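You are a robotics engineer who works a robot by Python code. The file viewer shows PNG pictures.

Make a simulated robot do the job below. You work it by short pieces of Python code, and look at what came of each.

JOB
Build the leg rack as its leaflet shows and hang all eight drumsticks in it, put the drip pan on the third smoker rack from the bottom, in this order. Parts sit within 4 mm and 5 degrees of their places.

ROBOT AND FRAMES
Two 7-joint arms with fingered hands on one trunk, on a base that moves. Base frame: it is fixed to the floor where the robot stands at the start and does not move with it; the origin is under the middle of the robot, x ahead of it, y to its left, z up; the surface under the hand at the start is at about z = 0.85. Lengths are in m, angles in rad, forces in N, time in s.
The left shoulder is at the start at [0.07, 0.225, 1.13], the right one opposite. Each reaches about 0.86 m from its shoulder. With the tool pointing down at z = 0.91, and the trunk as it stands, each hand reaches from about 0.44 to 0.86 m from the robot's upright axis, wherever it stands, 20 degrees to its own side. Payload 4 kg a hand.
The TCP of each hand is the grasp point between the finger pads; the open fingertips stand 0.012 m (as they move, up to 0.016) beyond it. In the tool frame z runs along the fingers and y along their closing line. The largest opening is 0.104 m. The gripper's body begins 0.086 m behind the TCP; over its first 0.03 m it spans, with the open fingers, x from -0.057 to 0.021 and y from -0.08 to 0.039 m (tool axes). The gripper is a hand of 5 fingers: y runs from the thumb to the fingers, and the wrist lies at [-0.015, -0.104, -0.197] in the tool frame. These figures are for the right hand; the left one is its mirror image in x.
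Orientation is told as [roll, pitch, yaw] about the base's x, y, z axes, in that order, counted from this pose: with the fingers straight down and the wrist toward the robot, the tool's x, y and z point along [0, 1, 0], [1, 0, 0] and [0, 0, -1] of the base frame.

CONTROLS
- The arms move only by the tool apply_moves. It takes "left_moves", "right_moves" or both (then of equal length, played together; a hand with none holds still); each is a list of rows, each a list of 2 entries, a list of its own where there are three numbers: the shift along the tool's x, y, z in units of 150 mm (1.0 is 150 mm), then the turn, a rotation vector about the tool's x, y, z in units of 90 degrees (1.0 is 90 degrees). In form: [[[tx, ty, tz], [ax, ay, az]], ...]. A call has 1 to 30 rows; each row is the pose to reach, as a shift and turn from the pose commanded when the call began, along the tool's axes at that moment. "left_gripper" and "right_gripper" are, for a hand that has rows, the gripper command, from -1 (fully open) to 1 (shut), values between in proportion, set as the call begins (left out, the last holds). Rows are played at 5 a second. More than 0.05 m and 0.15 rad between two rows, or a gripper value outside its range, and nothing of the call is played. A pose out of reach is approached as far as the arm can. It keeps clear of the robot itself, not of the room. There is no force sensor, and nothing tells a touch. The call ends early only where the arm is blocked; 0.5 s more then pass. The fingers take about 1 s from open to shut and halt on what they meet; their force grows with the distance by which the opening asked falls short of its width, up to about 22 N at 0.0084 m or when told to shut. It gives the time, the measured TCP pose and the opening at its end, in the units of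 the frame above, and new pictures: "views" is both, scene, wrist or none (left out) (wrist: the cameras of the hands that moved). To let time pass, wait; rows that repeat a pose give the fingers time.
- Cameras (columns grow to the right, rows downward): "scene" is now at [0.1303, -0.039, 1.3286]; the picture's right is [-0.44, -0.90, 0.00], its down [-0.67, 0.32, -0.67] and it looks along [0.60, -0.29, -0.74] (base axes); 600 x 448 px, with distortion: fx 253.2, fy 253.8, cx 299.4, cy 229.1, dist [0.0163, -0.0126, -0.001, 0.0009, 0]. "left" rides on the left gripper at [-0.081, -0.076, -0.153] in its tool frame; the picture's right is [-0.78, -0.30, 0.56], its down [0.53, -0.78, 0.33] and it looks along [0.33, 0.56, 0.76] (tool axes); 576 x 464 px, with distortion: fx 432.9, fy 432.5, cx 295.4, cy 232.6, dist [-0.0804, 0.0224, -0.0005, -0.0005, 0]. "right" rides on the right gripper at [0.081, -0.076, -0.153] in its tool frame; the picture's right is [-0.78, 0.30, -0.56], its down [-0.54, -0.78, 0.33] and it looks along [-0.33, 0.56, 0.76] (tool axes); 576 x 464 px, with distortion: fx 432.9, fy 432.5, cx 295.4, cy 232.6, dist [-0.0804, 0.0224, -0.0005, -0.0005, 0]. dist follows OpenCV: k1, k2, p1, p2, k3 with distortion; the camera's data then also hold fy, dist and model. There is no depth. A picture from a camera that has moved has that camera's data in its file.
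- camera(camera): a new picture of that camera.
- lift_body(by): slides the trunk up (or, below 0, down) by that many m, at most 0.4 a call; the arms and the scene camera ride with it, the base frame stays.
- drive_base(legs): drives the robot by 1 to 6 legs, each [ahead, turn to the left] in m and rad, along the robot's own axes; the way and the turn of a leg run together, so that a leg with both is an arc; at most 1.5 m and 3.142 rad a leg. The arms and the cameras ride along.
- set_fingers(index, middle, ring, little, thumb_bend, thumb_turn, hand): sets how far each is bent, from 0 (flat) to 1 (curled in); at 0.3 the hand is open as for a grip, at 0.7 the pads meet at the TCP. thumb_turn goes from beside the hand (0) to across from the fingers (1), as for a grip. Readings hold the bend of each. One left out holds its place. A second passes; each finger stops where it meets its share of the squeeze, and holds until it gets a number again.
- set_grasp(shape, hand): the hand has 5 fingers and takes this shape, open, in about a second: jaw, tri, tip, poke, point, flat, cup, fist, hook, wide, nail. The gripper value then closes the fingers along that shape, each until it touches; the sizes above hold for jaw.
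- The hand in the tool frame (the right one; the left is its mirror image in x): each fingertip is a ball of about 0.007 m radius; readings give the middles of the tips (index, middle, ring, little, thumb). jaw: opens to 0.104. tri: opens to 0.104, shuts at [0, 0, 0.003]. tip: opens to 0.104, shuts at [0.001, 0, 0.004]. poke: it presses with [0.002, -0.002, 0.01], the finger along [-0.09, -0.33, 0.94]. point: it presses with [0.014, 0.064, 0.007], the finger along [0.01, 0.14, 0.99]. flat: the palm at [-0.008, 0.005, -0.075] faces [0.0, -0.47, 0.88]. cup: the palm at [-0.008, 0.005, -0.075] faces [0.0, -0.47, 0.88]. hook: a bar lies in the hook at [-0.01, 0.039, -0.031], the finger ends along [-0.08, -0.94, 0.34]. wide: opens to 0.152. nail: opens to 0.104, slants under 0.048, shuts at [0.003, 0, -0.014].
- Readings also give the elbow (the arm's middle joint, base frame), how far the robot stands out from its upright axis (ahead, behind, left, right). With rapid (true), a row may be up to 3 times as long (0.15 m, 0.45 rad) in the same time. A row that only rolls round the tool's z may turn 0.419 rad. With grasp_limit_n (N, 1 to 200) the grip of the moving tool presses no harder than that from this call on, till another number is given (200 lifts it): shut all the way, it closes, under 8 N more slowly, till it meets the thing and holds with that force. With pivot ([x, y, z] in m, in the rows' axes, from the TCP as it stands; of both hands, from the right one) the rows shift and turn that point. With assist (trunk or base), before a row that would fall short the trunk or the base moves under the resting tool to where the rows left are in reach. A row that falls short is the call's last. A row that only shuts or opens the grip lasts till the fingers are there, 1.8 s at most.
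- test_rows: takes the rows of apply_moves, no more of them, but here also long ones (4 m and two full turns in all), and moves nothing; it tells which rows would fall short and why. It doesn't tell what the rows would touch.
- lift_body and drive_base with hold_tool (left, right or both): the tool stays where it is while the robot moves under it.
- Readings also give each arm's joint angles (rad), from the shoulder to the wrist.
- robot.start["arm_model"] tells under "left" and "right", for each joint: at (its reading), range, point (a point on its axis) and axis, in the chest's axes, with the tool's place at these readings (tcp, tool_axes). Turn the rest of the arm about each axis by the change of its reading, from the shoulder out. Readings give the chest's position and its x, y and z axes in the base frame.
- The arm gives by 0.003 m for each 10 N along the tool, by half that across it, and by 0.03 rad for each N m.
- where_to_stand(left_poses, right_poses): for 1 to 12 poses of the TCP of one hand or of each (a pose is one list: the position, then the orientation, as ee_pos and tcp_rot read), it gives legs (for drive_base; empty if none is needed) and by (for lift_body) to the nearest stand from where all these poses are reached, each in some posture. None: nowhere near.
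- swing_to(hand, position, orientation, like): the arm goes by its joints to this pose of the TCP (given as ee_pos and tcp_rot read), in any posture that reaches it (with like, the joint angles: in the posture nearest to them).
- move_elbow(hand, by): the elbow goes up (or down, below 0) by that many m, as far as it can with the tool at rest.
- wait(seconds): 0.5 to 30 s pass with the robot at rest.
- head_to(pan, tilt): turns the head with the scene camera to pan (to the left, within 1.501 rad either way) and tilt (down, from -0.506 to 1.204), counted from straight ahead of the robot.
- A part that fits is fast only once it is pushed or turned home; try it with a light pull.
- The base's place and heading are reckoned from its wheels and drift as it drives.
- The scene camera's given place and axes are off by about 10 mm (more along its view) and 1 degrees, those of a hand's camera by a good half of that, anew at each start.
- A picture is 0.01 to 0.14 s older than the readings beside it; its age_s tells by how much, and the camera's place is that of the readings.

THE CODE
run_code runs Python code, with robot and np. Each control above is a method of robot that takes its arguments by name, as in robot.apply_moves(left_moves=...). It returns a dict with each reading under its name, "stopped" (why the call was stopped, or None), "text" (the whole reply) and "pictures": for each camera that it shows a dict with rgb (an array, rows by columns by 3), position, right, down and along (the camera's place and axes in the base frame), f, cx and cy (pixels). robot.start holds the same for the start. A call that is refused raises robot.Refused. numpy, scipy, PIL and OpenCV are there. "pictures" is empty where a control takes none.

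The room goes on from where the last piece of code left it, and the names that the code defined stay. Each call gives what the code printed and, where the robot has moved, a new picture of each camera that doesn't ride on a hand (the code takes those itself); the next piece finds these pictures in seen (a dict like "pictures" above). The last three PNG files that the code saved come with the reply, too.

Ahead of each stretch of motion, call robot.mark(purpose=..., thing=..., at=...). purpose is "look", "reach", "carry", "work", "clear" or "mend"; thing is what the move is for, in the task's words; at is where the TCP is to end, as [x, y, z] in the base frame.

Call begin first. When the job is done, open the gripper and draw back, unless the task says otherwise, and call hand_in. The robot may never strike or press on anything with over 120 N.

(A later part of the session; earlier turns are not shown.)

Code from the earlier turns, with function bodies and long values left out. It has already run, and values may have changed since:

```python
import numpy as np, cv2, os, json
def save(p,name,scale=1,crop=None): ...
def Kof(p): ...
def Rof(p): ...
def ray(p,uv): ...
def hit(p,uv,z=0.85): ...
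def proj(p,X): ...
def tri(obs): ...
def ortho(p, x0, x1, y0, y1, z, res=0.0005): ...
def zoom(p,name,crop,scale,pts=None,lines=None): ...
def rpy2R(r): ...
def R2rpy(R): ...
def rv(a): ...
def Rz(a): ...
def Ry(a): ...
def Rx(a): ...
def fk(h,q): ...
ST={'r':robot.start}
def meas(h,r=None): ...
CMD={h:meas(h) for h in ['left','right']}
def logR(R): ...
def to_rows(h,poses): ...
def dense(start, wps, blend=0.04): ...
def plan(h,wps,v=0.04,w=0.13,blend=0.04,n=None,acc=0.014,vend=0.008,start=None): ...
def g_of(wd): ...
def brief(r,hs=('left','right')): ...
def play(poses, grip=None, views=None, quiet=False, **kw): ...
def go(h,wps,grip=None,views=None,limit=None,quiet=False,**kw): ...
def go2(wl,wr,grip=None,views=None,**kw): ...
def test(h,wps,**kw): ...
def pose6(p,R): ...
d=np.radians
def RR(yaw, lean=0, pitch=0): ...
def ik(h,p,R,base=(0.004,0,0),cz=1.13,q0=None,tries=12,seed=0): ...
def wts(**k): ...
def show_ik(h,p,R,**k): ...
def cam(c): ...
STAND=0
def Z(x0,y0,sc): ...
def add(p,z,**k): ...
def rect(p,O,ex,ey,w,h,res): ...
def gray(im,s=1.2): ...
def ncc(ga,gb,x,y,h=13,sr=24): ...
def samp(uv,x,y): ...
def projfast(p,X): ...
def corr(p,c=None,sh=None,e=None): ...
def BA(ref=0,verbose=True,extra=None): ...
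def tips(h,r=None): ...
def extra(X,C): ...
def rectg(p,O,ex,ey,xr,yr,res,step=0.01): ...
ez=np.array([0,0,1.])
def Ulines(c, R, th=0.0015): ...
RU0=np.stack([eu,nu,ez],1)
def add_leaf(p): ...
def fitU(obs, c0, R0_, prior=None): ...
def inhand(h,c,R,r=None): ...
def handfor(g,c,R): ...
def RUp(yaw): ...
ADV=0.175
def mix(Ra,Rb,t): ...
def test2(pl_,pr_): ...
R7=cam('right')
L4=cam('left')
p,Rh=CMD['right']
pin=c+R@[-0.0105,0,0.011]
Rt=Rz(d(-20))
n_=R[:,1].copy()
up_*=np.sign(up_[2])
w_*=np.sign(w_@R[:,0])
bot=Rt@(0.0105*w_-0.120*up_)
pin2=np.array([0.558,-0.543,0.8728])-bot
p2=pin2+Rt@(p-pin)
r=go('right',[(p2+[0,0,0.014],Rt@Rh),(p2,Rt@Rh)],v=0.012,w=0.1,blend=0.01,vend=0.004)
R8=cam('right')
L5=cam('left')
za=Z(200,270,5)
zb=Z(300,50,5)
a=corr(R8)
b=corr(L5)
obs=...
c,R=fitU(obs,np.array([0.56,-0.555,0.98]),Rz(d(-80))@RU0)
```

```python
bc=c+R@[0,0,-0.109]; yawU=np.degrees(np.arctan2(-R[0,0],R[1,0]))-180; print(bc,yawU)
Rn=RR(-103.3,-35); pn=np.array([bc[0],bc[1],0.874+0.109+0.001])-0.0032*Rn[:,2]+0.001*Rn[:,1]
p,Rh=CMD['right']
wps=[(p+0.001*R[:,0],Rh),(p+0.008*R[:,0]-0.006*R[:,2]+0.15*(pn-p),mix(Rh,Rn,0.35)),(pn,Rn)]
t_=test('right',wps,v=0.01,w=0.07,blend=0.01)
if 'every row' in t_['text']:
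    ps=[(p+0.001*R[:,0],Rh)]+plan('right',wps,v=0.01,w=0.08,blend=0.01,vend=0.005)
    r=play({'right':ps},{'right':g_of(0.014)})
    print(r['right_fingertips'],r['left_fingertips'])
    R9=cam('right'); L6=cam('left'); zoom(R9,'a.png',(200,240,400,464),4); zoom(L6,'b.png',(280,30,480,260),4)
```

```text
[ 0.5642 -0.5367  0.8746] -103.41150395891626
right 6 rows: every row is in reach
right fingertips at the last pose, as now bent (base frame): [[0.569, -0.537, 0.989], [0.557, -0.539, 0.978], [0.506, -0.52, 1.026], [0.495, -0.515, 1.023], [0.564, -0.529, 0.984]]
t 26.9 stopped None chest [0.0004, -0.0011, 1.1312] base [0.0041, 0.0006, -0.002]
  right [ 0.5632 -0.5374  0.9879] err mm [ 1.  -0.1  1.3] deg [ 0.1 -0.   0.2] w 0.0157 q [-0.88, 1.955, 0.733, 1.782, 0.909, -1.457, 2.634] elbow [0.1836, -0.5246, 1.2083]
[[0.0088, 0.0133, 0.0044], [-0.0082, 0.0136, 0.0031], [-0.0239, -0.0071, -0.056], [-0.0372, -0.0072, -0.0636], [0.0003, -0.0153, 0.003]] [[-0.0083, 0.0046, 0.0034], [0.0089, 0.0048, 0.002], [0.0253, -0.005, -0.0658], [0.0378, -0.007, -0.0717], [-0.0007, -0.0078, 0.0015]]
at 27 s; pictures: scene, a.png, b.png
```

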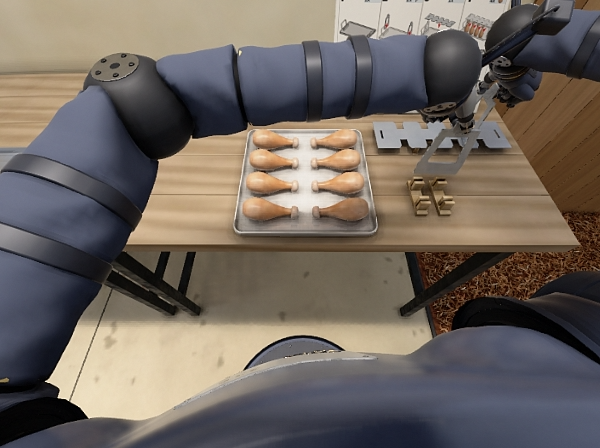

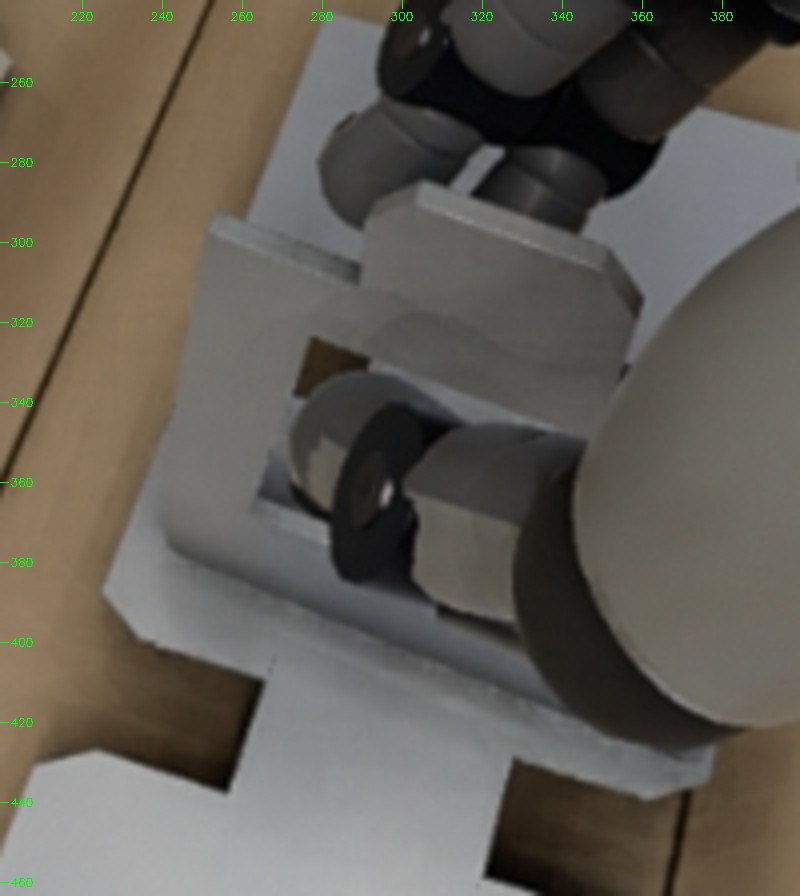

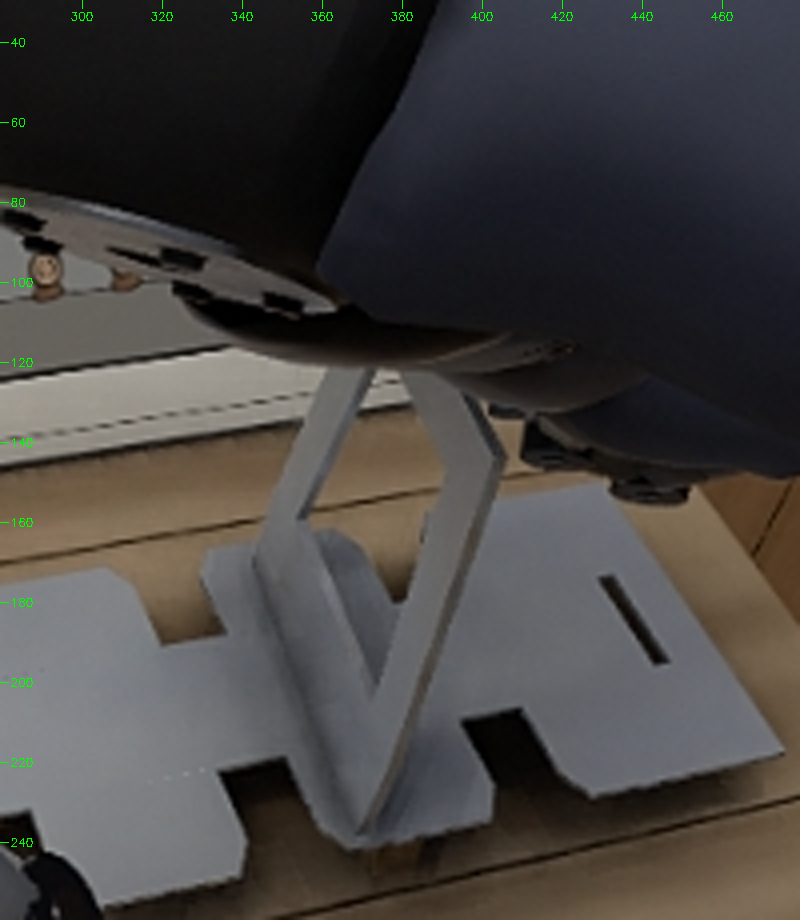

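```python
za=Z(200,240,4);zb=Z(280,30,4); a=corr(R9);b=corr(L6)
obs=[(a,'ls',-1,za(208,231)),(a,'wtl',-1,za(310,335)),(a,'wbl',-1,za(252,510)),(a,'bl',-1,za(168,546)),(a,'tl',-1,za(415,202)),(a,'tr',-1,za(600,268)),(a,'nl',-1,za(358,283)),
     (b,'rs',-1,zb(496,458)),(b,'wtr',-1,zb(447,468)),(b,'wbl',-1,zb(297,518)),(b,'wbr',-1,zb(377,700)),(b,'bl',-1,zb(253,560)),(b,'br',-1,zb(358,832))]
c,R=fitU(obs,np.array([0.56,-0.54,0.98]),Rz(d(-90))@RU0)
print(c,R); print('corners',c+R@[-.045,0,-.109],c+R@[.045,0,-.109])
print('tips in upright frame mm',np.round((tips('right')-c)@R*1000,1))
```

```text
res [-1.4 -0.6 -1.2 -2.1 -1.  -0.2 -0.1  0.4 -0.1  0.2  1.2  0.8  0.7  1.2  0.2 -0.6  1.  -0.7  0.6 -0.1 -0.4  1.2  0.4  0.8  0.1  1.8]
[ 0.5545 -0.5388  0.9843] [[-0.9549 -0.2957 -0.0281]
 [ 0.2969 -0.9525 -0.0674]
 [-0.0068 -0.0727  0.9973]]
corners [ 0.6006 -0.5448  0.8759] [ 0.5146 -0.5181  0.8752]
tips in upright frame mm [[-18.6   8.2   5.6]
 [ -3.9  10.2  -2.9]
 [ 44.   -9.9  35.5]
 [ 59.2  -8.8  34.3]
 [ -8.7 -19.4  -0.1]]
at 27 s; pictures: none, as the robot has not moved
```

```python
Rn=RR(-106,-35); bc=c+R@[0,0,-0.109]
pn=np.array([bc[0],bc[1],0.874+0.109+0.0])-0.0032*Rn[:,2]+0.001*Rn[:,1]+[-0.001,0,0]
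r=go('right',[(pn,Rn)],v=0.006,vend=0.004)
R10=cam('right')
r=play({'right':[CMD['right']]},{'right':1.0},grasp_limit_n=9)
print(r['right_fingertips'],r['left_fingertips'])
R11=cam('right'); zoom(R10,'a.png',(200,240,400,464),4); zoom(corr(R11),'b.png',(200,240,400,464),4,pts=tips('right'))
```

```text
t 27.8 stopped None chest [0.0006, -0.001, 1.1312] base [0.0041, 0.0006, -0.002]
  right [ 0.5542 -0.5321  0.9849] err mm [-0.4 -0.2 -0.7] deg [ 0.2 -0.1 -0.1] w 0.0151 q [-0.883, 1.965, 0.733, 1.806, 0.923, -1.511, 2.693] elbow [0.184, -0.5234, 1.2094]
t 28.9 stopped None chest [0.0007, -0.0012, 1.1312] base [0.0041, 0.0006, -0.002]
  right [ 0.5543 -0.5325  0.9845] err mm [-0.3 -0.6 -1.1] deg [ 0.2 -0.   0.1] w 0.0016 q [-0.883, 1.965, 0.733, 1.805, 0.923, -1.51, 2.693] elbow [0.1878, -0.5251, 1.2083]
[[0.0082, 0.0051, 0.0043], [-0.0092, 0.0061, 0.0029], [-0.0246, -0.0075, -0.0568], [-0.0365, -0.0078, -0.0636], [-0.0002, -0.0089, 0.0018]] [[-0.0083, 0.0046, 0.0034], [0.0088, 0.006, 0.0023], [0.0253, -0.005, -0.0658], [0.0378, -0.007, -0.0717], [0.0001, -0.0087, 0.0028]]
at 29 s; pictures: scene, a.png, b.png
```

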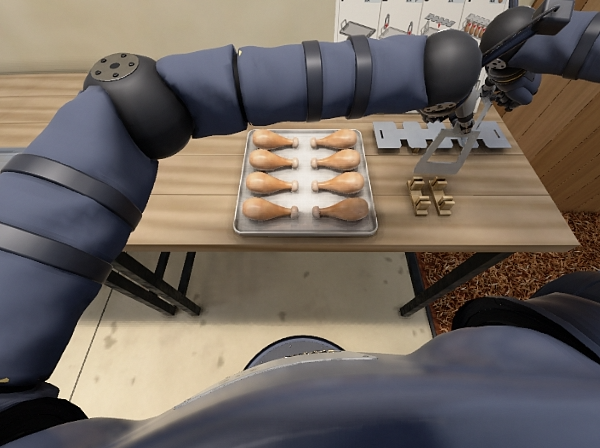

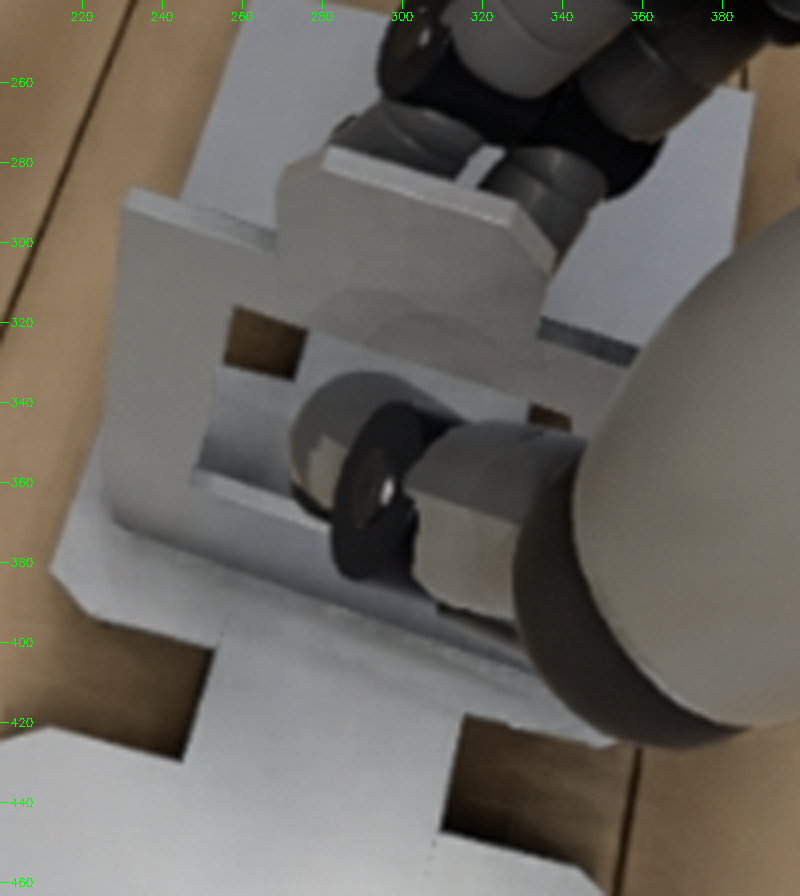

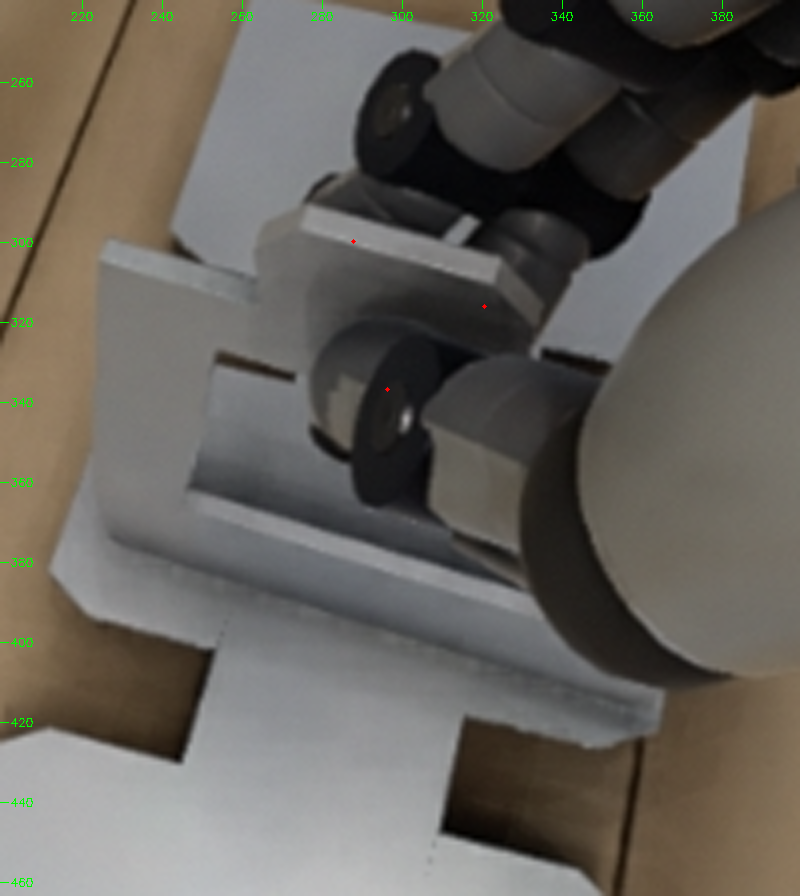

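```python
hp=np.array([0.852-ADV-0.03,-0.16,1.05]); hR=RR(-95.4,-35); hp2=np.array([0.852-ADV,-0.174,0.97])
p,Rh=CMD['right']
wl=[([0.45,-0.22,1.06],RR(-10,40)),([0.60,0.13,1.07],RR(0,40))]
def both(wl,wr,lead=0,tail=[],**k):
    pl_=plan('left',wl,**k); pr_=[CMD['right']]*lead+plan('right',wr,**k)+tail; n=max(len(pl_),len(pr_))
    return pl_+[pl_[-1]]*(n-len(pl_)),pr_+[pr_[-1]]*(n-len(pr_))
for via in [[([0.50,-0.55,1.04],RR(-80,-35))],[([0.45,-0.53,1.04],RR(-45,-35))],[([0.42,-0.50,1.04],RR(-30,-35))],[([0.45,-0.45,1.04],RR(-45,-35))],[([0.58,-0.60,1.04],RR(-45,-35))]]:
    a_,b_=both(wl,[(p+[0,0,0.035],Rh)]+via+[([0.60,-0.35,1.05],RR(-70,-35)),(hp,hR)],tail=[((hp+hp2)/2,hR),(hp2,hR)],v=0.048,w=0.145)
    if len(a_)>30:
        ii=np.round(np.linspace(0,len(a_)-1,30)).astype(int); a_=[a_[i] for i in ii]; b_=[b_[i] for i in ii]
    print(via[0][0]); test2(a_,b_)
```

```text
[0.5, -0.55, 1.04]
18 ['right hand would fall short: row 13, 14, 15, 16, 17, 18 (row 13: joint 1, 2 at its end (1 is at the shoulder); short by 0.015 m and 0.035 rad; another posture of the arm reaches the last pose; with assist the robot looks for a place from which the rows are in reach)']
[0.45, -0.53, 1.04]
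22 ['right hand would fall short: row 17, 18, 19, 20, 21, 22 (row 17: joint 1, 2 at its end (1 is at the shoulder); short by 0.011 m and 0.017 rad; another posture of the arm reaches the last pose; with assist the robot looks for a place from which the rows are in reach)']
[0.42, -0.5, 1.04]
24 ['right hand would fall short: row 19, 20, 21, 22, 23, 24 (row 19: joint 1, 2 at its end (1 is at the shoulder); short by 0.013 m and 0.035 rad; another posture of the arm reaches the last pose; with assist the robot looks for a place from which the rows are in reach)']
[0.45, -0.45, 1.04]
21 ['right hand would fall short: row 16, 17, 18, 19, 20, 21 (row 16: joint 1, 2 at its end (1 is at the shoulder); short by 0.012 m and 0.035 rad; another posture of the arm reaches the last pose; with assist the robot looks for a place from which the rows are in reach)']
[0.58, -0.6, 1.04]
23 ['right hand would fall short: row 18, 19, 20, 21, 22, 23 (row 18: joint 1, 2 at its end (1 is at the shoulder); short by 0.014 m and 0.035 rad; another posture of the arm reaches the last pose; with assist the robot looks for a place from which the rows are in reach)']
at 29 s; pictures: scene
```

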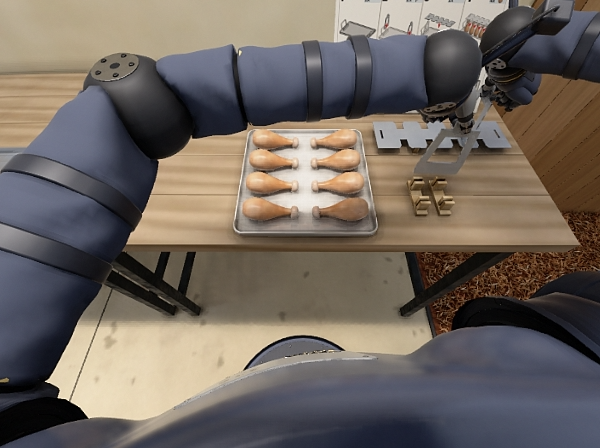

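```python
def unflip(q):
    q=q.copy()
    if q[5]>0:
        q[5]*=-1; q[4]-=np.pi*np.sign(q[4]); q[6]-=np.pi*np.sign(q[6])
    return q
def swing_path(h,qa,qb,n=9,cz=1.13):
    out=[]
    for t in np.linspace(0,1,n):
        p,R_,pts,_=fk(h,qa+(qb-qa)*t); out.append((p+[0.004,0,cz],R_,pts[3]+[0.004,0,cz]))
    return out
qnow=np.array(ST['r']['right_joint angles'])
for ps_,pe,Re in [(np.array([0.554,-0.532,1.08]),np.array([0.62,-0.2,1.10]),RR(-90,-35)),(np.array([0.554,-0.532,1.08]),np.array([0.58,-0.40,1.10]),RR(-90,-35))]:
    qa=ik('right',ps_,RR(-106,-35),q0=qnow,tries=1)[0][0]; print('start',qa)
    ss=[unflip(q) for q,e in ik('right',pe,Re,tries=30)]; ss.sort(key=lambda q:q[0])
    for q in ss:
        pa=swing_path('right',qa,q); P=np.array([x[0] for x in pa]); up=[np.degrees(np.arccos(np.clip((x[1]@RR(-106,-35).T)[2,2],-1,1))) for x in pa]
        print(np.round(q,2),'zmin %.2f xmax %.2f ymin %.2f tilt %.0f'%(P[:,2].min(),P[:,0].max(),P[:,1].min(),max(up)),np.round(pa[-1][2],2))
```

```text
start [-0.7059  1.9786  0.7979  1.7675  1.027  -1.6415  2.5094]
[ 1.   -0.37 -0.05  1.68 -1.09 -1.98  1.25] zmin 0.86 xmax 0.62 ymin -0.72 tilt 10 [ 0.34 -0.1   0.98]
[ 1.   -0.37 -0.05  1.68 -1.08 -1.98  1.25] zmin 0.86 xmax 0.62 ymin -0.72 tilt 10 [ 0.34 -0.1   0.98]
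[ 1.   -0.37 -0.05  1.68 -1.09 -1.98  1.25] zmin 0.86 xmax 0.62 ymin -0.72 tilt 10 [ 0.34 -0.1   0.98]
[ 1.   -0.37 -0.05  1.68 -1.09 -1.98  1.25] zmin 0.86 xmax 0.62 ymin -0.72 tilt 10 [ 0.34 -0.1   0.98]
[ 1.   -0.37 -0.05  1.68 -1.09 -1.98  1.25] zmin 0.86 xmax 0.62 ymin -0.72 tilt 10 [ 0.34 -0.1   0.98]
[ 1.   -0.37 -0.05  1.68 -1.09 -1.98  1.25] zmin 0.86 xmax 0.62 ymin -0.72 tilt 10 [ 0.34 -0.1   0.98]
[ 1.   -0.37 -0.05  1.68 -1.09 -1.98  1.25] zmin 0.86 xmax 0.62 ymin -0.72 tilt 10 [ 0.34 -0.1   0.98]
[ 1.   -0.37 -0.05  1.68 -1.08 -1.98  1.25] zmin 0.86 xmax 0.62 ymin -0.72 tilt 10 [ 0.34 -0.1   0.98]
[ 1.   -0.37 -0.05  1.68 -1.09 -1.98  1.25] zmin 0.86 xmax 0.62 ymin -0.72 tilt 10 [ 0.34 -0.1   0.98]
[ 1.   -0.37 -0.05  1.68 -1.09 -1.98  1.25] zmin 0.86 xmax 0.62 ymin -0.72 tilt 10 [ 0.34 -0.1   0.98]
[ 1.93  0.52 -1.67  1.68  1.09 -1.97  2.74] zmin 0.90 xmax 0.62 ymin -0.63 tilt 36 [ 0.35 -0.37  1.23]
[ 1.94  0.52 -1.69  1.68  1.09 -1.97  2.75] zmin 0.90 xmax 0.62 ymin -0.63 tilt 36 [ 0.35 -0.37  1.24]
[ 2.01  0.51 -1.78  1.68  1.16 -1.91  2.78] zmin 0.90 xmax 0.62 ymin -0.63 tilt 38 [ 0.35 -0.37  1.25]
start [-0.7059  1.9786  0.7979  1.7675  1.027  -1.6415  2.5094]
[-1.12  2.06  1.4   1.9   0.97 -1.79  2.43] zmin 1.08 xmax 0.58 ymin -0.53 tilt 1 [ 0.23 -0.51  1.2 ]
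[-1.12  2.06  1.4   1.9   0.97 -1.79  2.43] zmin 1.08 xmax 0.58 ymin -0.53 tilt 1 [ 0.23 -0.51  1.2 ]
[-1.06  2.07  1.32  1.9   1.   -1.77  2.45] zmin 1.08 xmax 0.58 ymin -0.53 tilt 1 [ 0.23 -0.51  1.21]
[-0.38  2.54  0.28  1.9   1.43 -1.13  2.68] zmin 1.08 xmax 0.59 ymin -0.53 tilt 0 [ 0.19 -0.41  1.38]
[ 0.99 -0.02  0.24  1.9  -0.81 -1.95  0.91] zmin 0.98 xmax 0.58 ymin -0.71 tilt 8 [ 0.36 -0.22  0.97]
[ 1.   -0.03  0.25  1.9  -0.82 -1.94  0.91] zmin 0.98 xmax 0.58 ymin -0.71 tilt 8 [ 0.36 -0.22  0.97]
[ 1.   -0.06  0.27  1.9  -0.84 -1.92  0.89] zmin 0.98 xmax 0.58 ymin -0.71 tilt 8 [ 0.36 -0.21  0.97]
[ 1.01 -0.07  0.28  1.9  -0.85 -1.91  0.88] zmin 0.98 xmax 0.58 ymin -0.71 tilt 8 [ 0.36 -0.21  0.97]
[ 1.08 -0.25  0.45  1.9  -1.02 -1.74  0.75] zmin 0.99 xmax 0.58 ymin -0.73 tilt 12 [ 0.37 -0.15  0.99]
[ 1.09 -0.28  0.47  1.9  -1.05 -1.71  0.73] zmin 0.99 xmax 0.58 ymin -0.73 tilt 12 [ 0.37 -0.14  1.  ]
[ 1.13 -0.35  0.55  1.9  -1.11 -1.64  0.69] zmin 0.99 xmax 0.58 ymin -0.73 tilt 15 [ 0.36 -0.12  1.01]
[ 1.14 -0.37  0.56  1.9  -1.12 -1.62  0.69] zmin 0.99 xmax 0.58 ymin -0.74 tilt 15 [ 0.36 -0.12  1.02]
[ 1.14 -0.37  0.57  1.9  -1.12 -1.62  0.68] zmin 0.99 xmax 0.58 ymin -0.74 tilt 15 [ 0.36 -0.12  1.02]
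[ 1.56  1.05 -1.17  1.9   0.77 -1.97  2.27] zmin 1.00 xmax 0.58 ymin -0.63 tilt 14 [ 0.25 -0.5   1.14]
[ 1.57  1.05 -1.18  1.9   0.77 -1.97  2.28] zmin 1.00 xmax 0.58 ymin -0.63 tilt 14 [ 0.25 -0.5   1.14]
[ 1.58  1.05 -1.19  1.9   0.78 -1.97  2.28] zmin 1.00 xmax 0.58 ymin -0.63 tilt 14 [ 0.25 -0.5   1.14]
[ 1.58  1.05 -1.19  1.9   0.78 -1.97  2.28] zmin 1.00 xmax 0.58 ymin -0.63 tilt 14 [ 0.25 -0.5   1.14]
[ 1.58  1.05 -1.19  1.9   0.78 -1.97  2.28] zmin 1.00 xmax 0.58 ymin -0.63 tilt 14 [ 0.25 -0.5   1.14]
[ 1.78  1.08 -1.44  1.9   0.87 -1.89  2.35] zmin 1.00 xmax 0.58 ymin -0.63 tilt 16 [ 0.24 -0.51  1.17]
[ 1.92  1.08 -1.61  1.9   0.93 -1.84  2.4 ] zmin 0.99 xmax 0.58 ymin -0.63 tilt 18 [ 0.24 -0.51  1.19]
at 29 s; pictures: none, as the robot has not moved
```

```python
def sub30(*L):
    n=len(L[0]); ii=np.round(np.linspace(0,n-1,min(n,30))).astype(int); return [[l[i] for i in ii] for l in L]
for dz in [0.10,0.15,0.2]:
  for via in [[],[([0.48,-0.53,1.03],RR(-60,-35))],[([0.42,-0.50,1.03],RR(-40,-35))]]:
    D=np.array([0,0,-dz])
    wr=[(p+D+[0,0,0.04],Rh)]+[(np.array(a)+D,b) for a,b in via]+[(np.array([0.60,-0.35,1.05])+D,RR(-85,-35)),(hp+D,hR)]
    a_,b_=sub30(*both([(np.array(a)+D,b) for a,b in wl],wr,tail=[((hp+hp2)/2+D,hR),(hp2+D,hR)],v=0.048,w=0.145))
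    print(dz,len(via) and via[0][0]); test2(a_,b_)
```

```text
0.1 0
15 ['right hand would fall short: row 9, 10, 11, 12, 13, 14, 15 (row 9: joint 1, 2, 7 at its end (1 is at the shoulder); short by 0.025 m and 0.017 rad; another posture of the arm reaches the last pose; with assist the robot looks for a place from which the rows are in reach)']
0.1 [0.48, -0.53, 1.03]
21 ['right hand would fall short: row 15, 16, 17, 18, 19, 20, 21 (row 15: joint 1, 2, 7 at its end (1 is at the shoulder); short by 0.023 m and 0.017 rad; another posture of the arm reaches the last pose; with assist the robot looks for a place from which the rows are in reach)']
0.1 [0.42, -0.5, 1.03]
24 ['right hand would fall short: row 18, 19, 20, 21, 22, 23, 24 (row 18: joint 1, 2, 7 at its end (1 is at the shoulder); short by 0.02 m and 0.017 rad; another posture of the arm reaches the last pose; with assist the robot looks for a place from which the rows are in reach)']
0.15 0
16 ['right hand would fall short: row 8, 9, 10, 11, 12, 13, 14, 15, 16 (row 8: joint 1, 7 at its end (1 is at the shoulder); short by 0.013 m and 0.0 rad; another posture of the arm reaches the last pose; with assist the robot looks for a place from which the rows are in reach)']
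0.15 [0.48, -0.53, 1.03]
22 ['every row is in reach']
0.15 [0.42, -0.5, 1.03]
25 ['every row is in reach']
0.2 0
17 ['right hand would fall short: row 5, 6, 7, 8, 9, 10, 11, 12, 13, 14, 15, 16, 17 (row 5: joint 1, 7 at its end (1 is at the shoulder); short by 0.04 m and 0.07 rad; another posture of the arm reaches the last pose; with assist the robot looks for a place from which the rows are in reach)']
0.2 [0.48, -0.53, 1.03]
23 ['right hand would fall short: row 14, 15, 16, 17, 18, 19, 20, 21, 22, 23 (row 14: joint 1, 7 at its end (1 is at the shoulder); short by 0.031 m and 0.07 rad; another posture of the arm reaches the last pose; with assist the robot looks for a place from which the rows are in reach)']
0.2 [0.42, -0.5, 1.03]
26 ['right hand would fall short: row 4 (row 4: joint 1, 7 at its end (1 is at the shoulder); short by 0.005 m and 0.0 rad; another posture of the arm reaches the last pose; with assist the robot looks for a place from which the rows are in reach)']
at 29 s; pictures: scene
```

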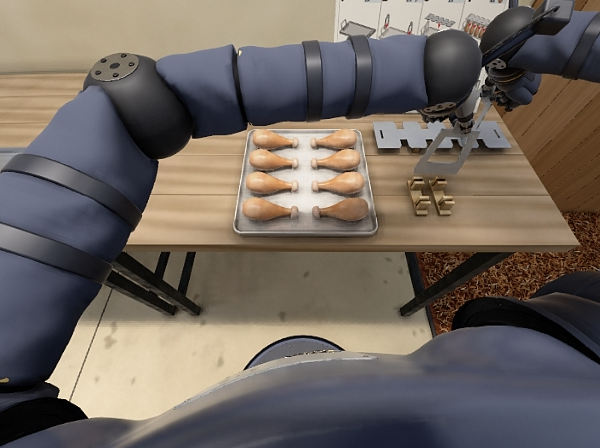

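```python
robot.mark(purpose='carry',thing='both uprights',at=[0.554,-0.532,1.135])
c0=np.array(ST['r']['chest position'])
r=robot.lift_body(by=0.15); ST['r']=r
dz=np.array(r['chest position'])-c0; print(dz)
for h in CMD: CMD[h]=(CMD[h][0]+[0,0,dz[2]],CMD[h][1])
brief(r); print(r['right_fingertips'],r['left_fingertips'])
R12=cam('right'); zoom(R12,'a.png',(200,240,400,464),4)
p,Rh=CMD['right']
wl=[([0.45,-0.22,1.12],RR(-10,40)),([0.60,0.13,1.07],RR(0,40))]
for via in [[([0.48,-0.53,1.03],RR(-60,-35))],[([0.52,-0.535,1.04],RR(-95,-35)),([0.47,-0.52,1.03],RR(-60,-35))],[([0.45,-0.52,1.03],RR(-55,-35))]]:
    wr=via+[([0.60,-0.35,1.05],RR(-85,-35)),(hp,hR)]
    a_,b_=both(wl,wr,tail=[((hp+hp2)/2,hR),(hp2,hR)],v=0.04,w=0.12); test2(*sub30(a_,b_))
```

```text
[ 0.0006 -0.0007  0.1489]
t 31.2 stopped None chest [0.0013, -0.0019, 1.2801] base [0.0041, 0.0006, -0.002]
  left [ 0.4276 -0.3753  1.1727] err mm [ 0.1 -1.8  1.5] deg [0.2 0.1 0.1] w 0.0006 q [1.649, -0.349, -1.531, 1.34, 0.922, -0.991, 1.934] elbow [0.3682, 0.0922, 1.3024]
  right [ 0.5548 -0.5322  1.1344] err mm [ 0.2 -0.3 -0.1] deg [ 0.2 -0.   0.1] w 0.0012 q [-0.883, 1.965, 0.733, 1.805, 0.923, -1.51, 2.691] elbow [0.1857, -0.5268, 1.3568]
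[[0.0085, 0.0055, 0.0038], [-0.0092, 0.0061, 0.0029], [-0.0251, -0.0048, -0.0655], [-0.0368, -0.0047, -0.0696], [-0.0002, -0.0089, 0.0018]] [[-0.0083, 0.0046, 0.0034], [0.0088, 0.006, 0.0023], [0.0253, -0.005, -0.0658], [0.0378, -0.007, -0.0717], [0.0001, -0.0087, 0.0028]]
22 ['every row is in reach']
22 ['right hand would fall short: row 15, 16, 17, 18, 19, 20, 21, 22 (row 15: joint 1, 7 at its end (1 is at the shoulder); short by 0.04 m and 0.035 rad; another posture of the arm reaches the last pose; with assist the robot looks for a place from which the rows are in reach)']
23 ['every row is in reach']
at 31 s; pictures: scene, a.png
```

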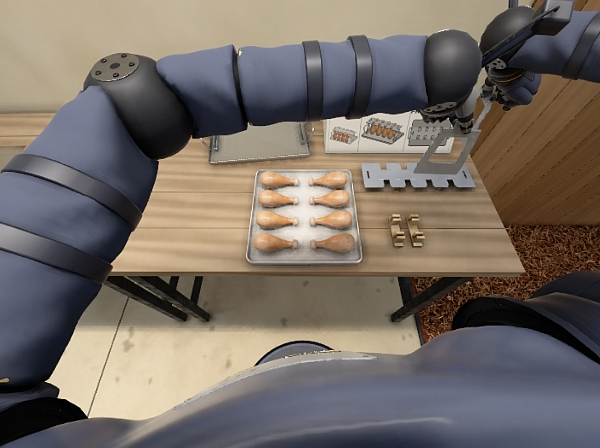

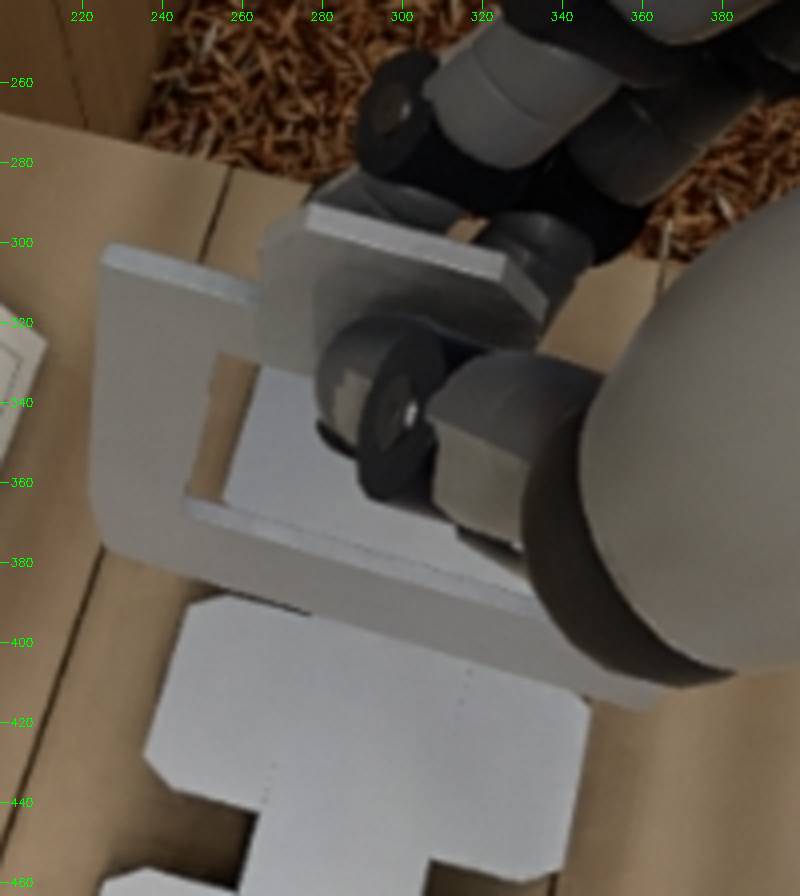

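```python
wr=[([0.46,-0.525,1.03],RR(-57,-35)),([0.60,-0.35,1.05],RR(-85,-35)),(hp,hR)]
a_,b_=both(wl,wr,v=0.04,w=0.12)
t_=robot.test_rows(left_moves=to_rows('left',a_),right_moves=to_rows('right',b_)); print(t_['text'][:200])
if 'every row' in t_['text']:
    robot.mark(purpose='carry',thing='both uprights',at=list(hp))
    r=play({'left':a_,'right':b_}); print(r['right_fingertips'],r['left_fingertips'],r['stands out'])
    R13=cam('right'); L7=cam('left'); save(R13,'r.png',2); save(L7,'l.png',2)
```

```text
every row is in reach
left fingertips at the last pose, as now bent (base frame): [[0.604, 0.121, 1.075], [0.605, 0.135, 1.065], [0.594, 0.191, 1.107], [0.593, 0.204, 1.104], [0.591, 0.128, 1.071]]
ri
t 36.4 stopped None chest [0.0017, 0.0001, 1.2803] base [0.0041, 0.0006, -0.002]
  left [0.5986 0.1292 1.0709] err mm [-1.4 -0.8  0.9] deg [-0.   0.2  0. ] w 0.0 q [1.6, 0.944, -1.819, 1.791, 1.285, -0.457, 1.267] elbow [0.28, 0.4796, 1.2794]
  right [ 0.6462 -0.1613  1.0504] err mm [-0.8 -1.3  0.4] deg [-0.1 -0.2 -0.2] w 0.0003 q [0.78, -0.002, -0.581, 1.477, -0.513, -2.012, 2.077] elbow [0.3123, -0.217, 1.0595]
[[0.0089, 0.0056, 0.0036], [-0.009, 0.0057, 0.0039], [-0.025, -0.0032, -0.0655], [-0.0368, -0.0047, -0.0696], [-0.0016, -0.0086, 0.0011]] [[-0.0084, 0.005, 0.004], [0.0089, 0.0057, 0.0035], [0.0253, -0.005, -0.0658], [0.0378, -0.007, -0.0717], [-0.0012, -0.0084, 0.0026]] [0.667, 0.27, 0.555, 0.308]
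at 36 s; pictures: scene, r.png, l.png
```

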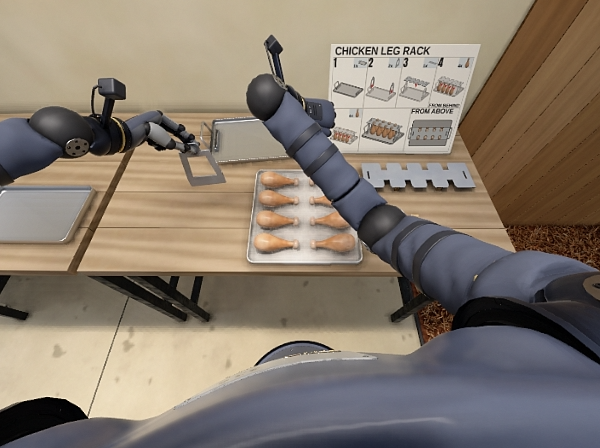

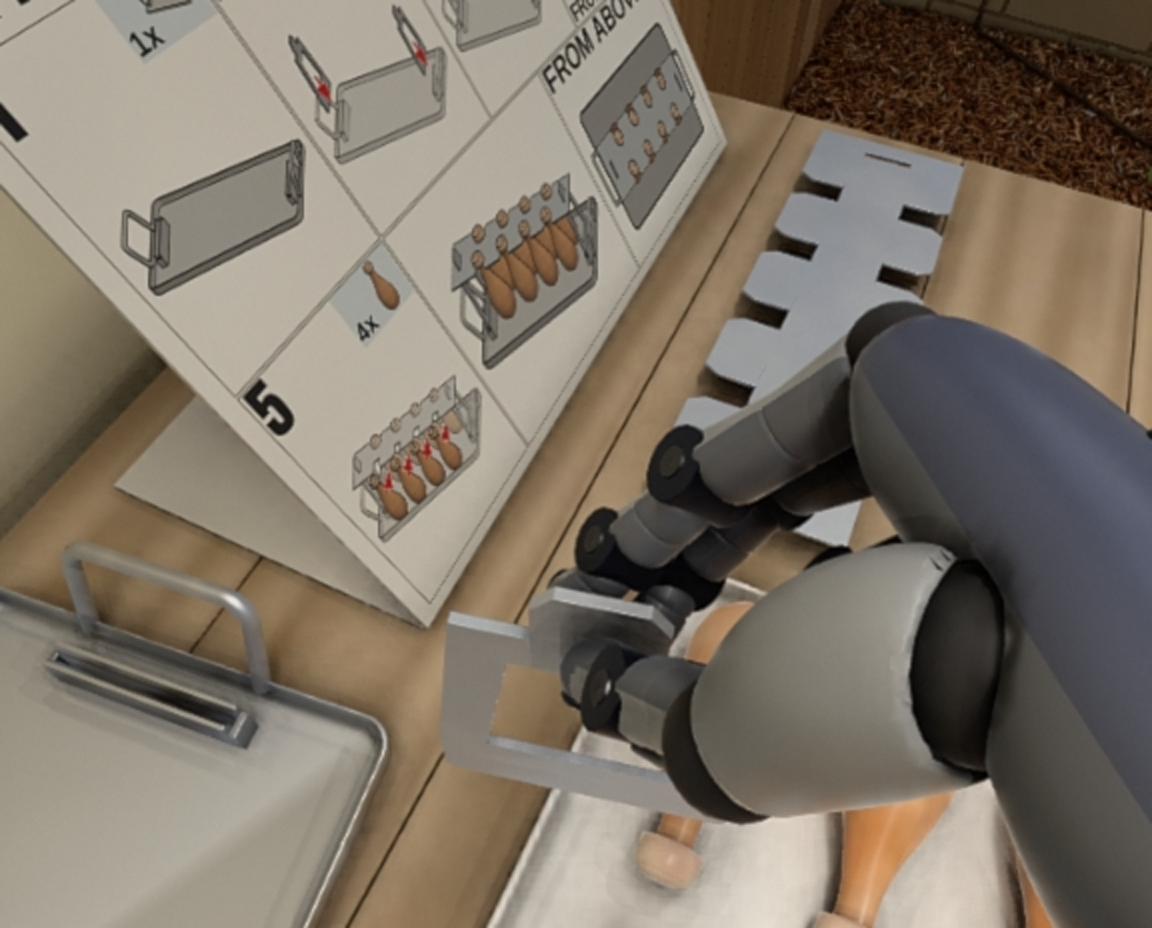

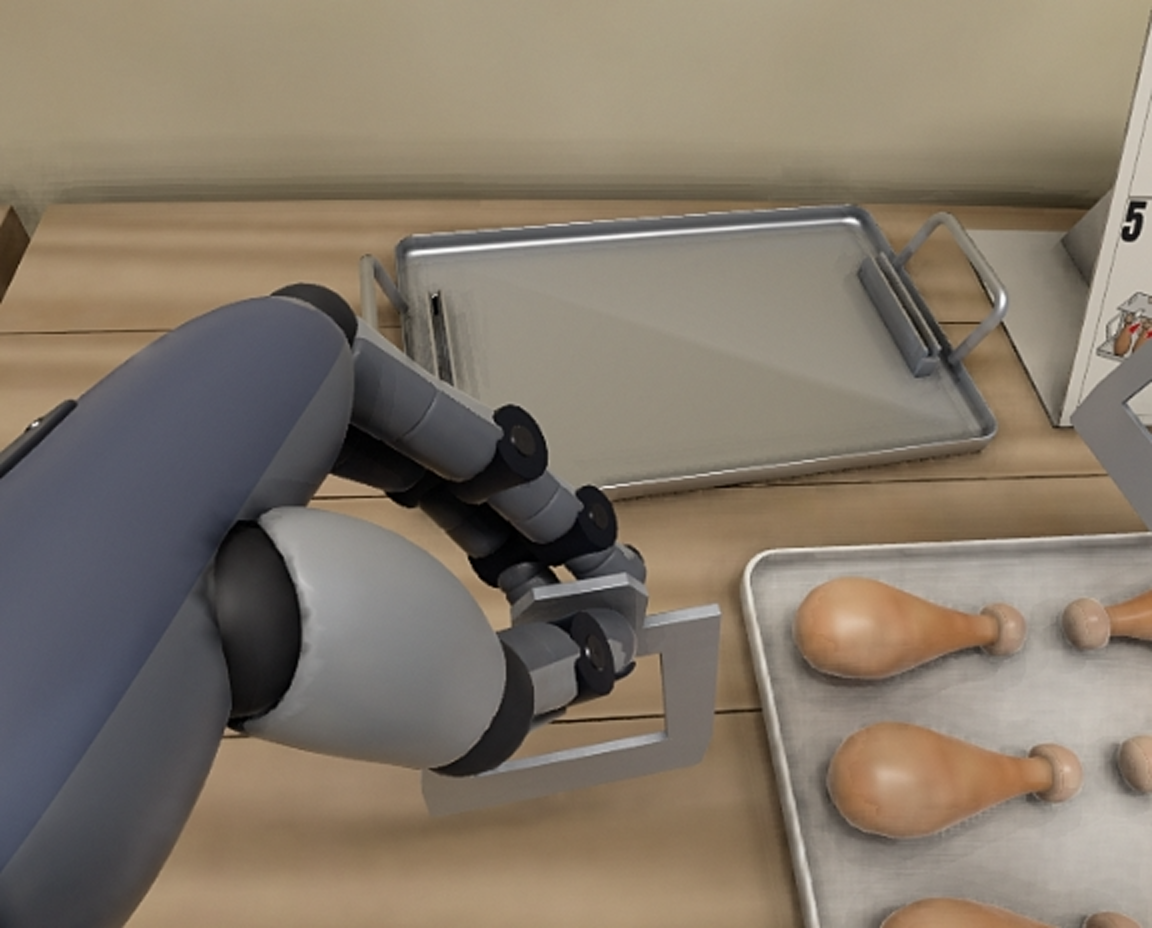

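```python
P7=cam('scene')
robot.mark(purpose='carry',thing='both uprights',at=list(hp+[ADV,0,0]))
def drive(legs,**k):
    global STAND
    b0=np.array(ST['r']['robot x, y, heading']); r=robot.drive_base(legs=legs,**k); b1=np.array(r['robot x, y, heading']); ST['r']=r; STAND+=1
    Rd=Rz(b1[2]-b0[2])
    for h in CMD:
        p,R=CMD[h]; CMD[h]=(Rd@(p-[b0[0],b0[1],0])+[b1[0],b1[1],0],Rd@R)
    brief(r); print([k for k in r if k not in robot.start]); return r
r=drive([[ADV,0]])
print(r['right_fingertips'],r['left_fingertips'])
R14=cam('right'); L8=cam('left'); P8=cam('scene'); save(R14,'r.png',2); save(L8,'l.png',2)
```

```text
t 38.5 stopped None chest [0.1724, -0.0001, 1.2809] base [0.1736, -0.0026, -0.003]
  left [0.7713 0.1295 1.0708] err mm [1.7 3.3 0.8] deg [-0.  -0.1  0.1] w 0.0 q [1.599, 0.946, -1.817, 1.791, 1.278, -0.454, 1.271] elbow [0.4502, 0.4805, 1.2803]
  right [ 0.818  -0.1629  1.0517] err mm [1.7 0.9 1.7] deg [-0.  -0.1 -0.1] w 0.0001 q [0.78, -0.002, -0.579, 1.478, -0.511, -2.014, 2.073] elbow [0.487, -0.2137, 1.0583]
[]
[[0.0089, 0.0056, 0.0036], [-0.0081, 0.0057, 0.004], [-0.025, -0.0032, -0.0655], [-0.0368, -0.0047, -0.0696], [0.0002, -0.0078, 0.0035]] [[-0.0084, 0.005, 0.004], [0.0089, 0.0057, 0.0035], [0.0253, -0.005, -0.0658], [0.0378, -0.007, -0.0717], [-0.0012, -0.0084, 0.0026]]
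at 38 s; pictures: scene, r.png, l.png
```

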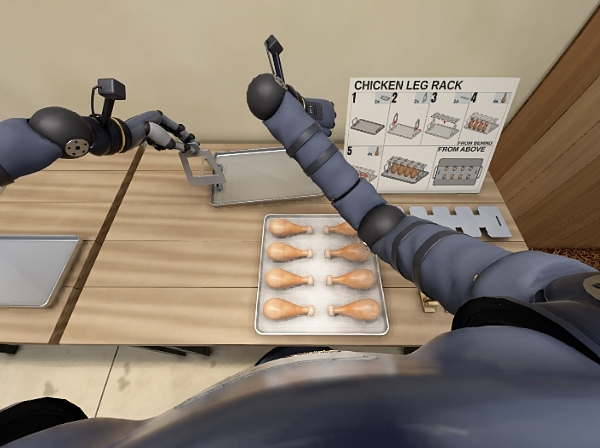

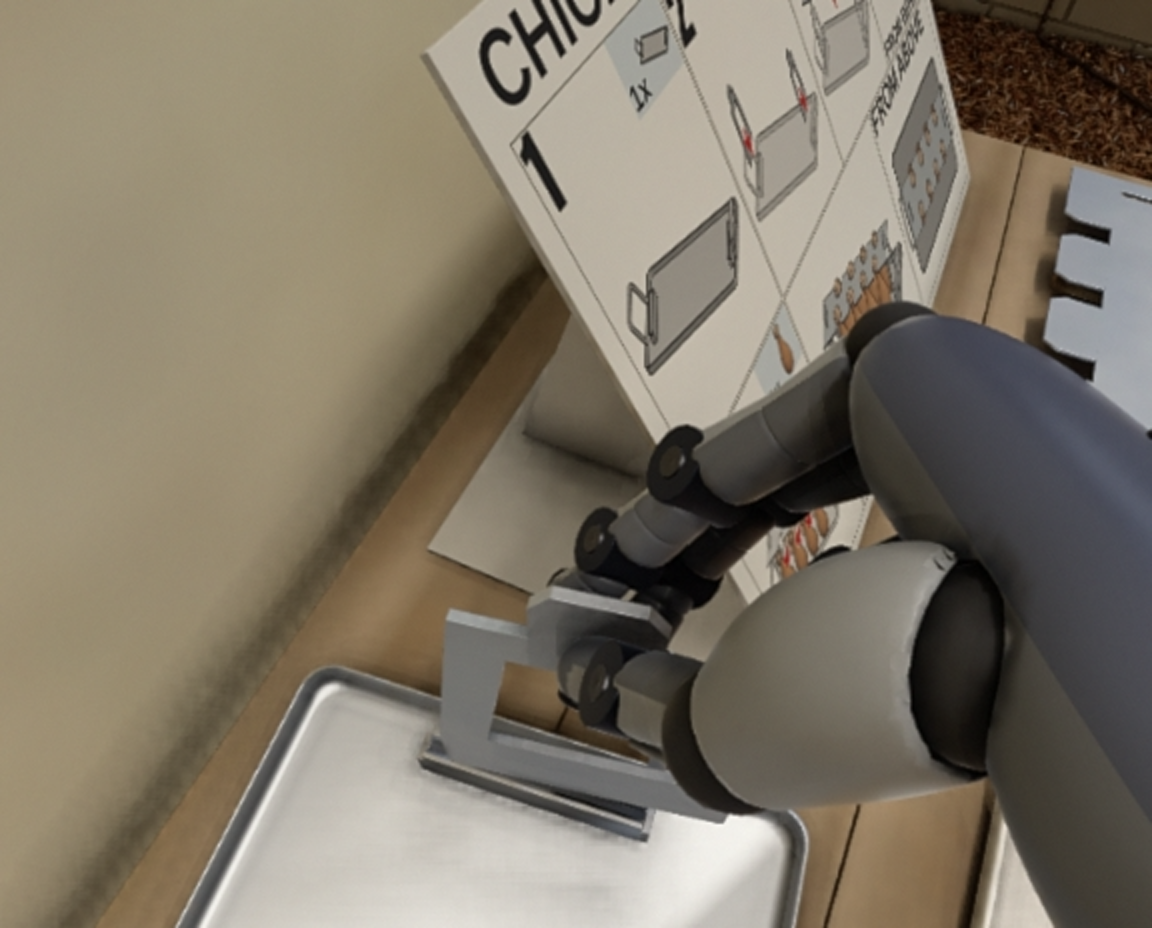

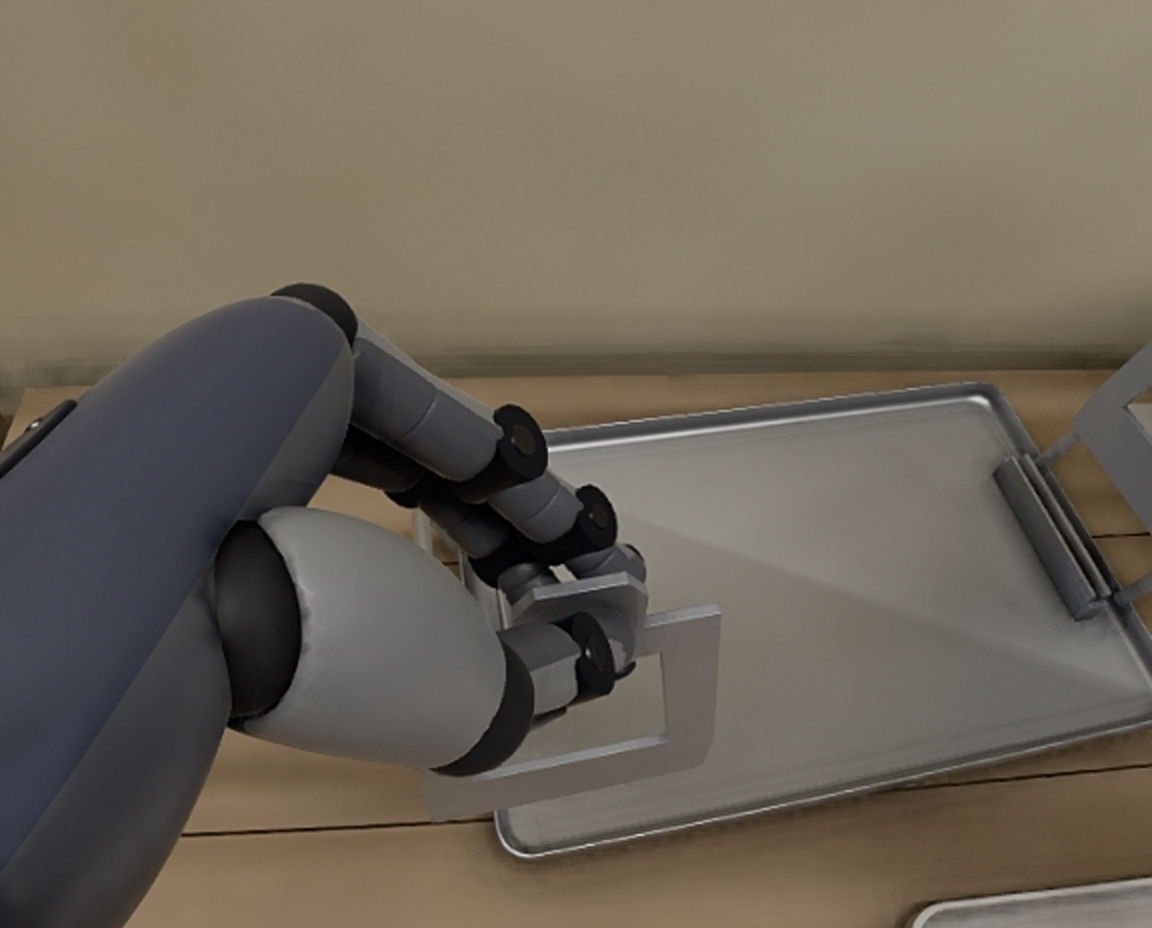

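```python
zoom(R13,'a.png',(10,300,150,390),9)
zoom(R14,'b.png',(195,280,385,435),7)
zoom(L8,'c.png',(480,160,576,320),7)
```

```text
at 38 s; pictures: a.png, b.png, c.png
```

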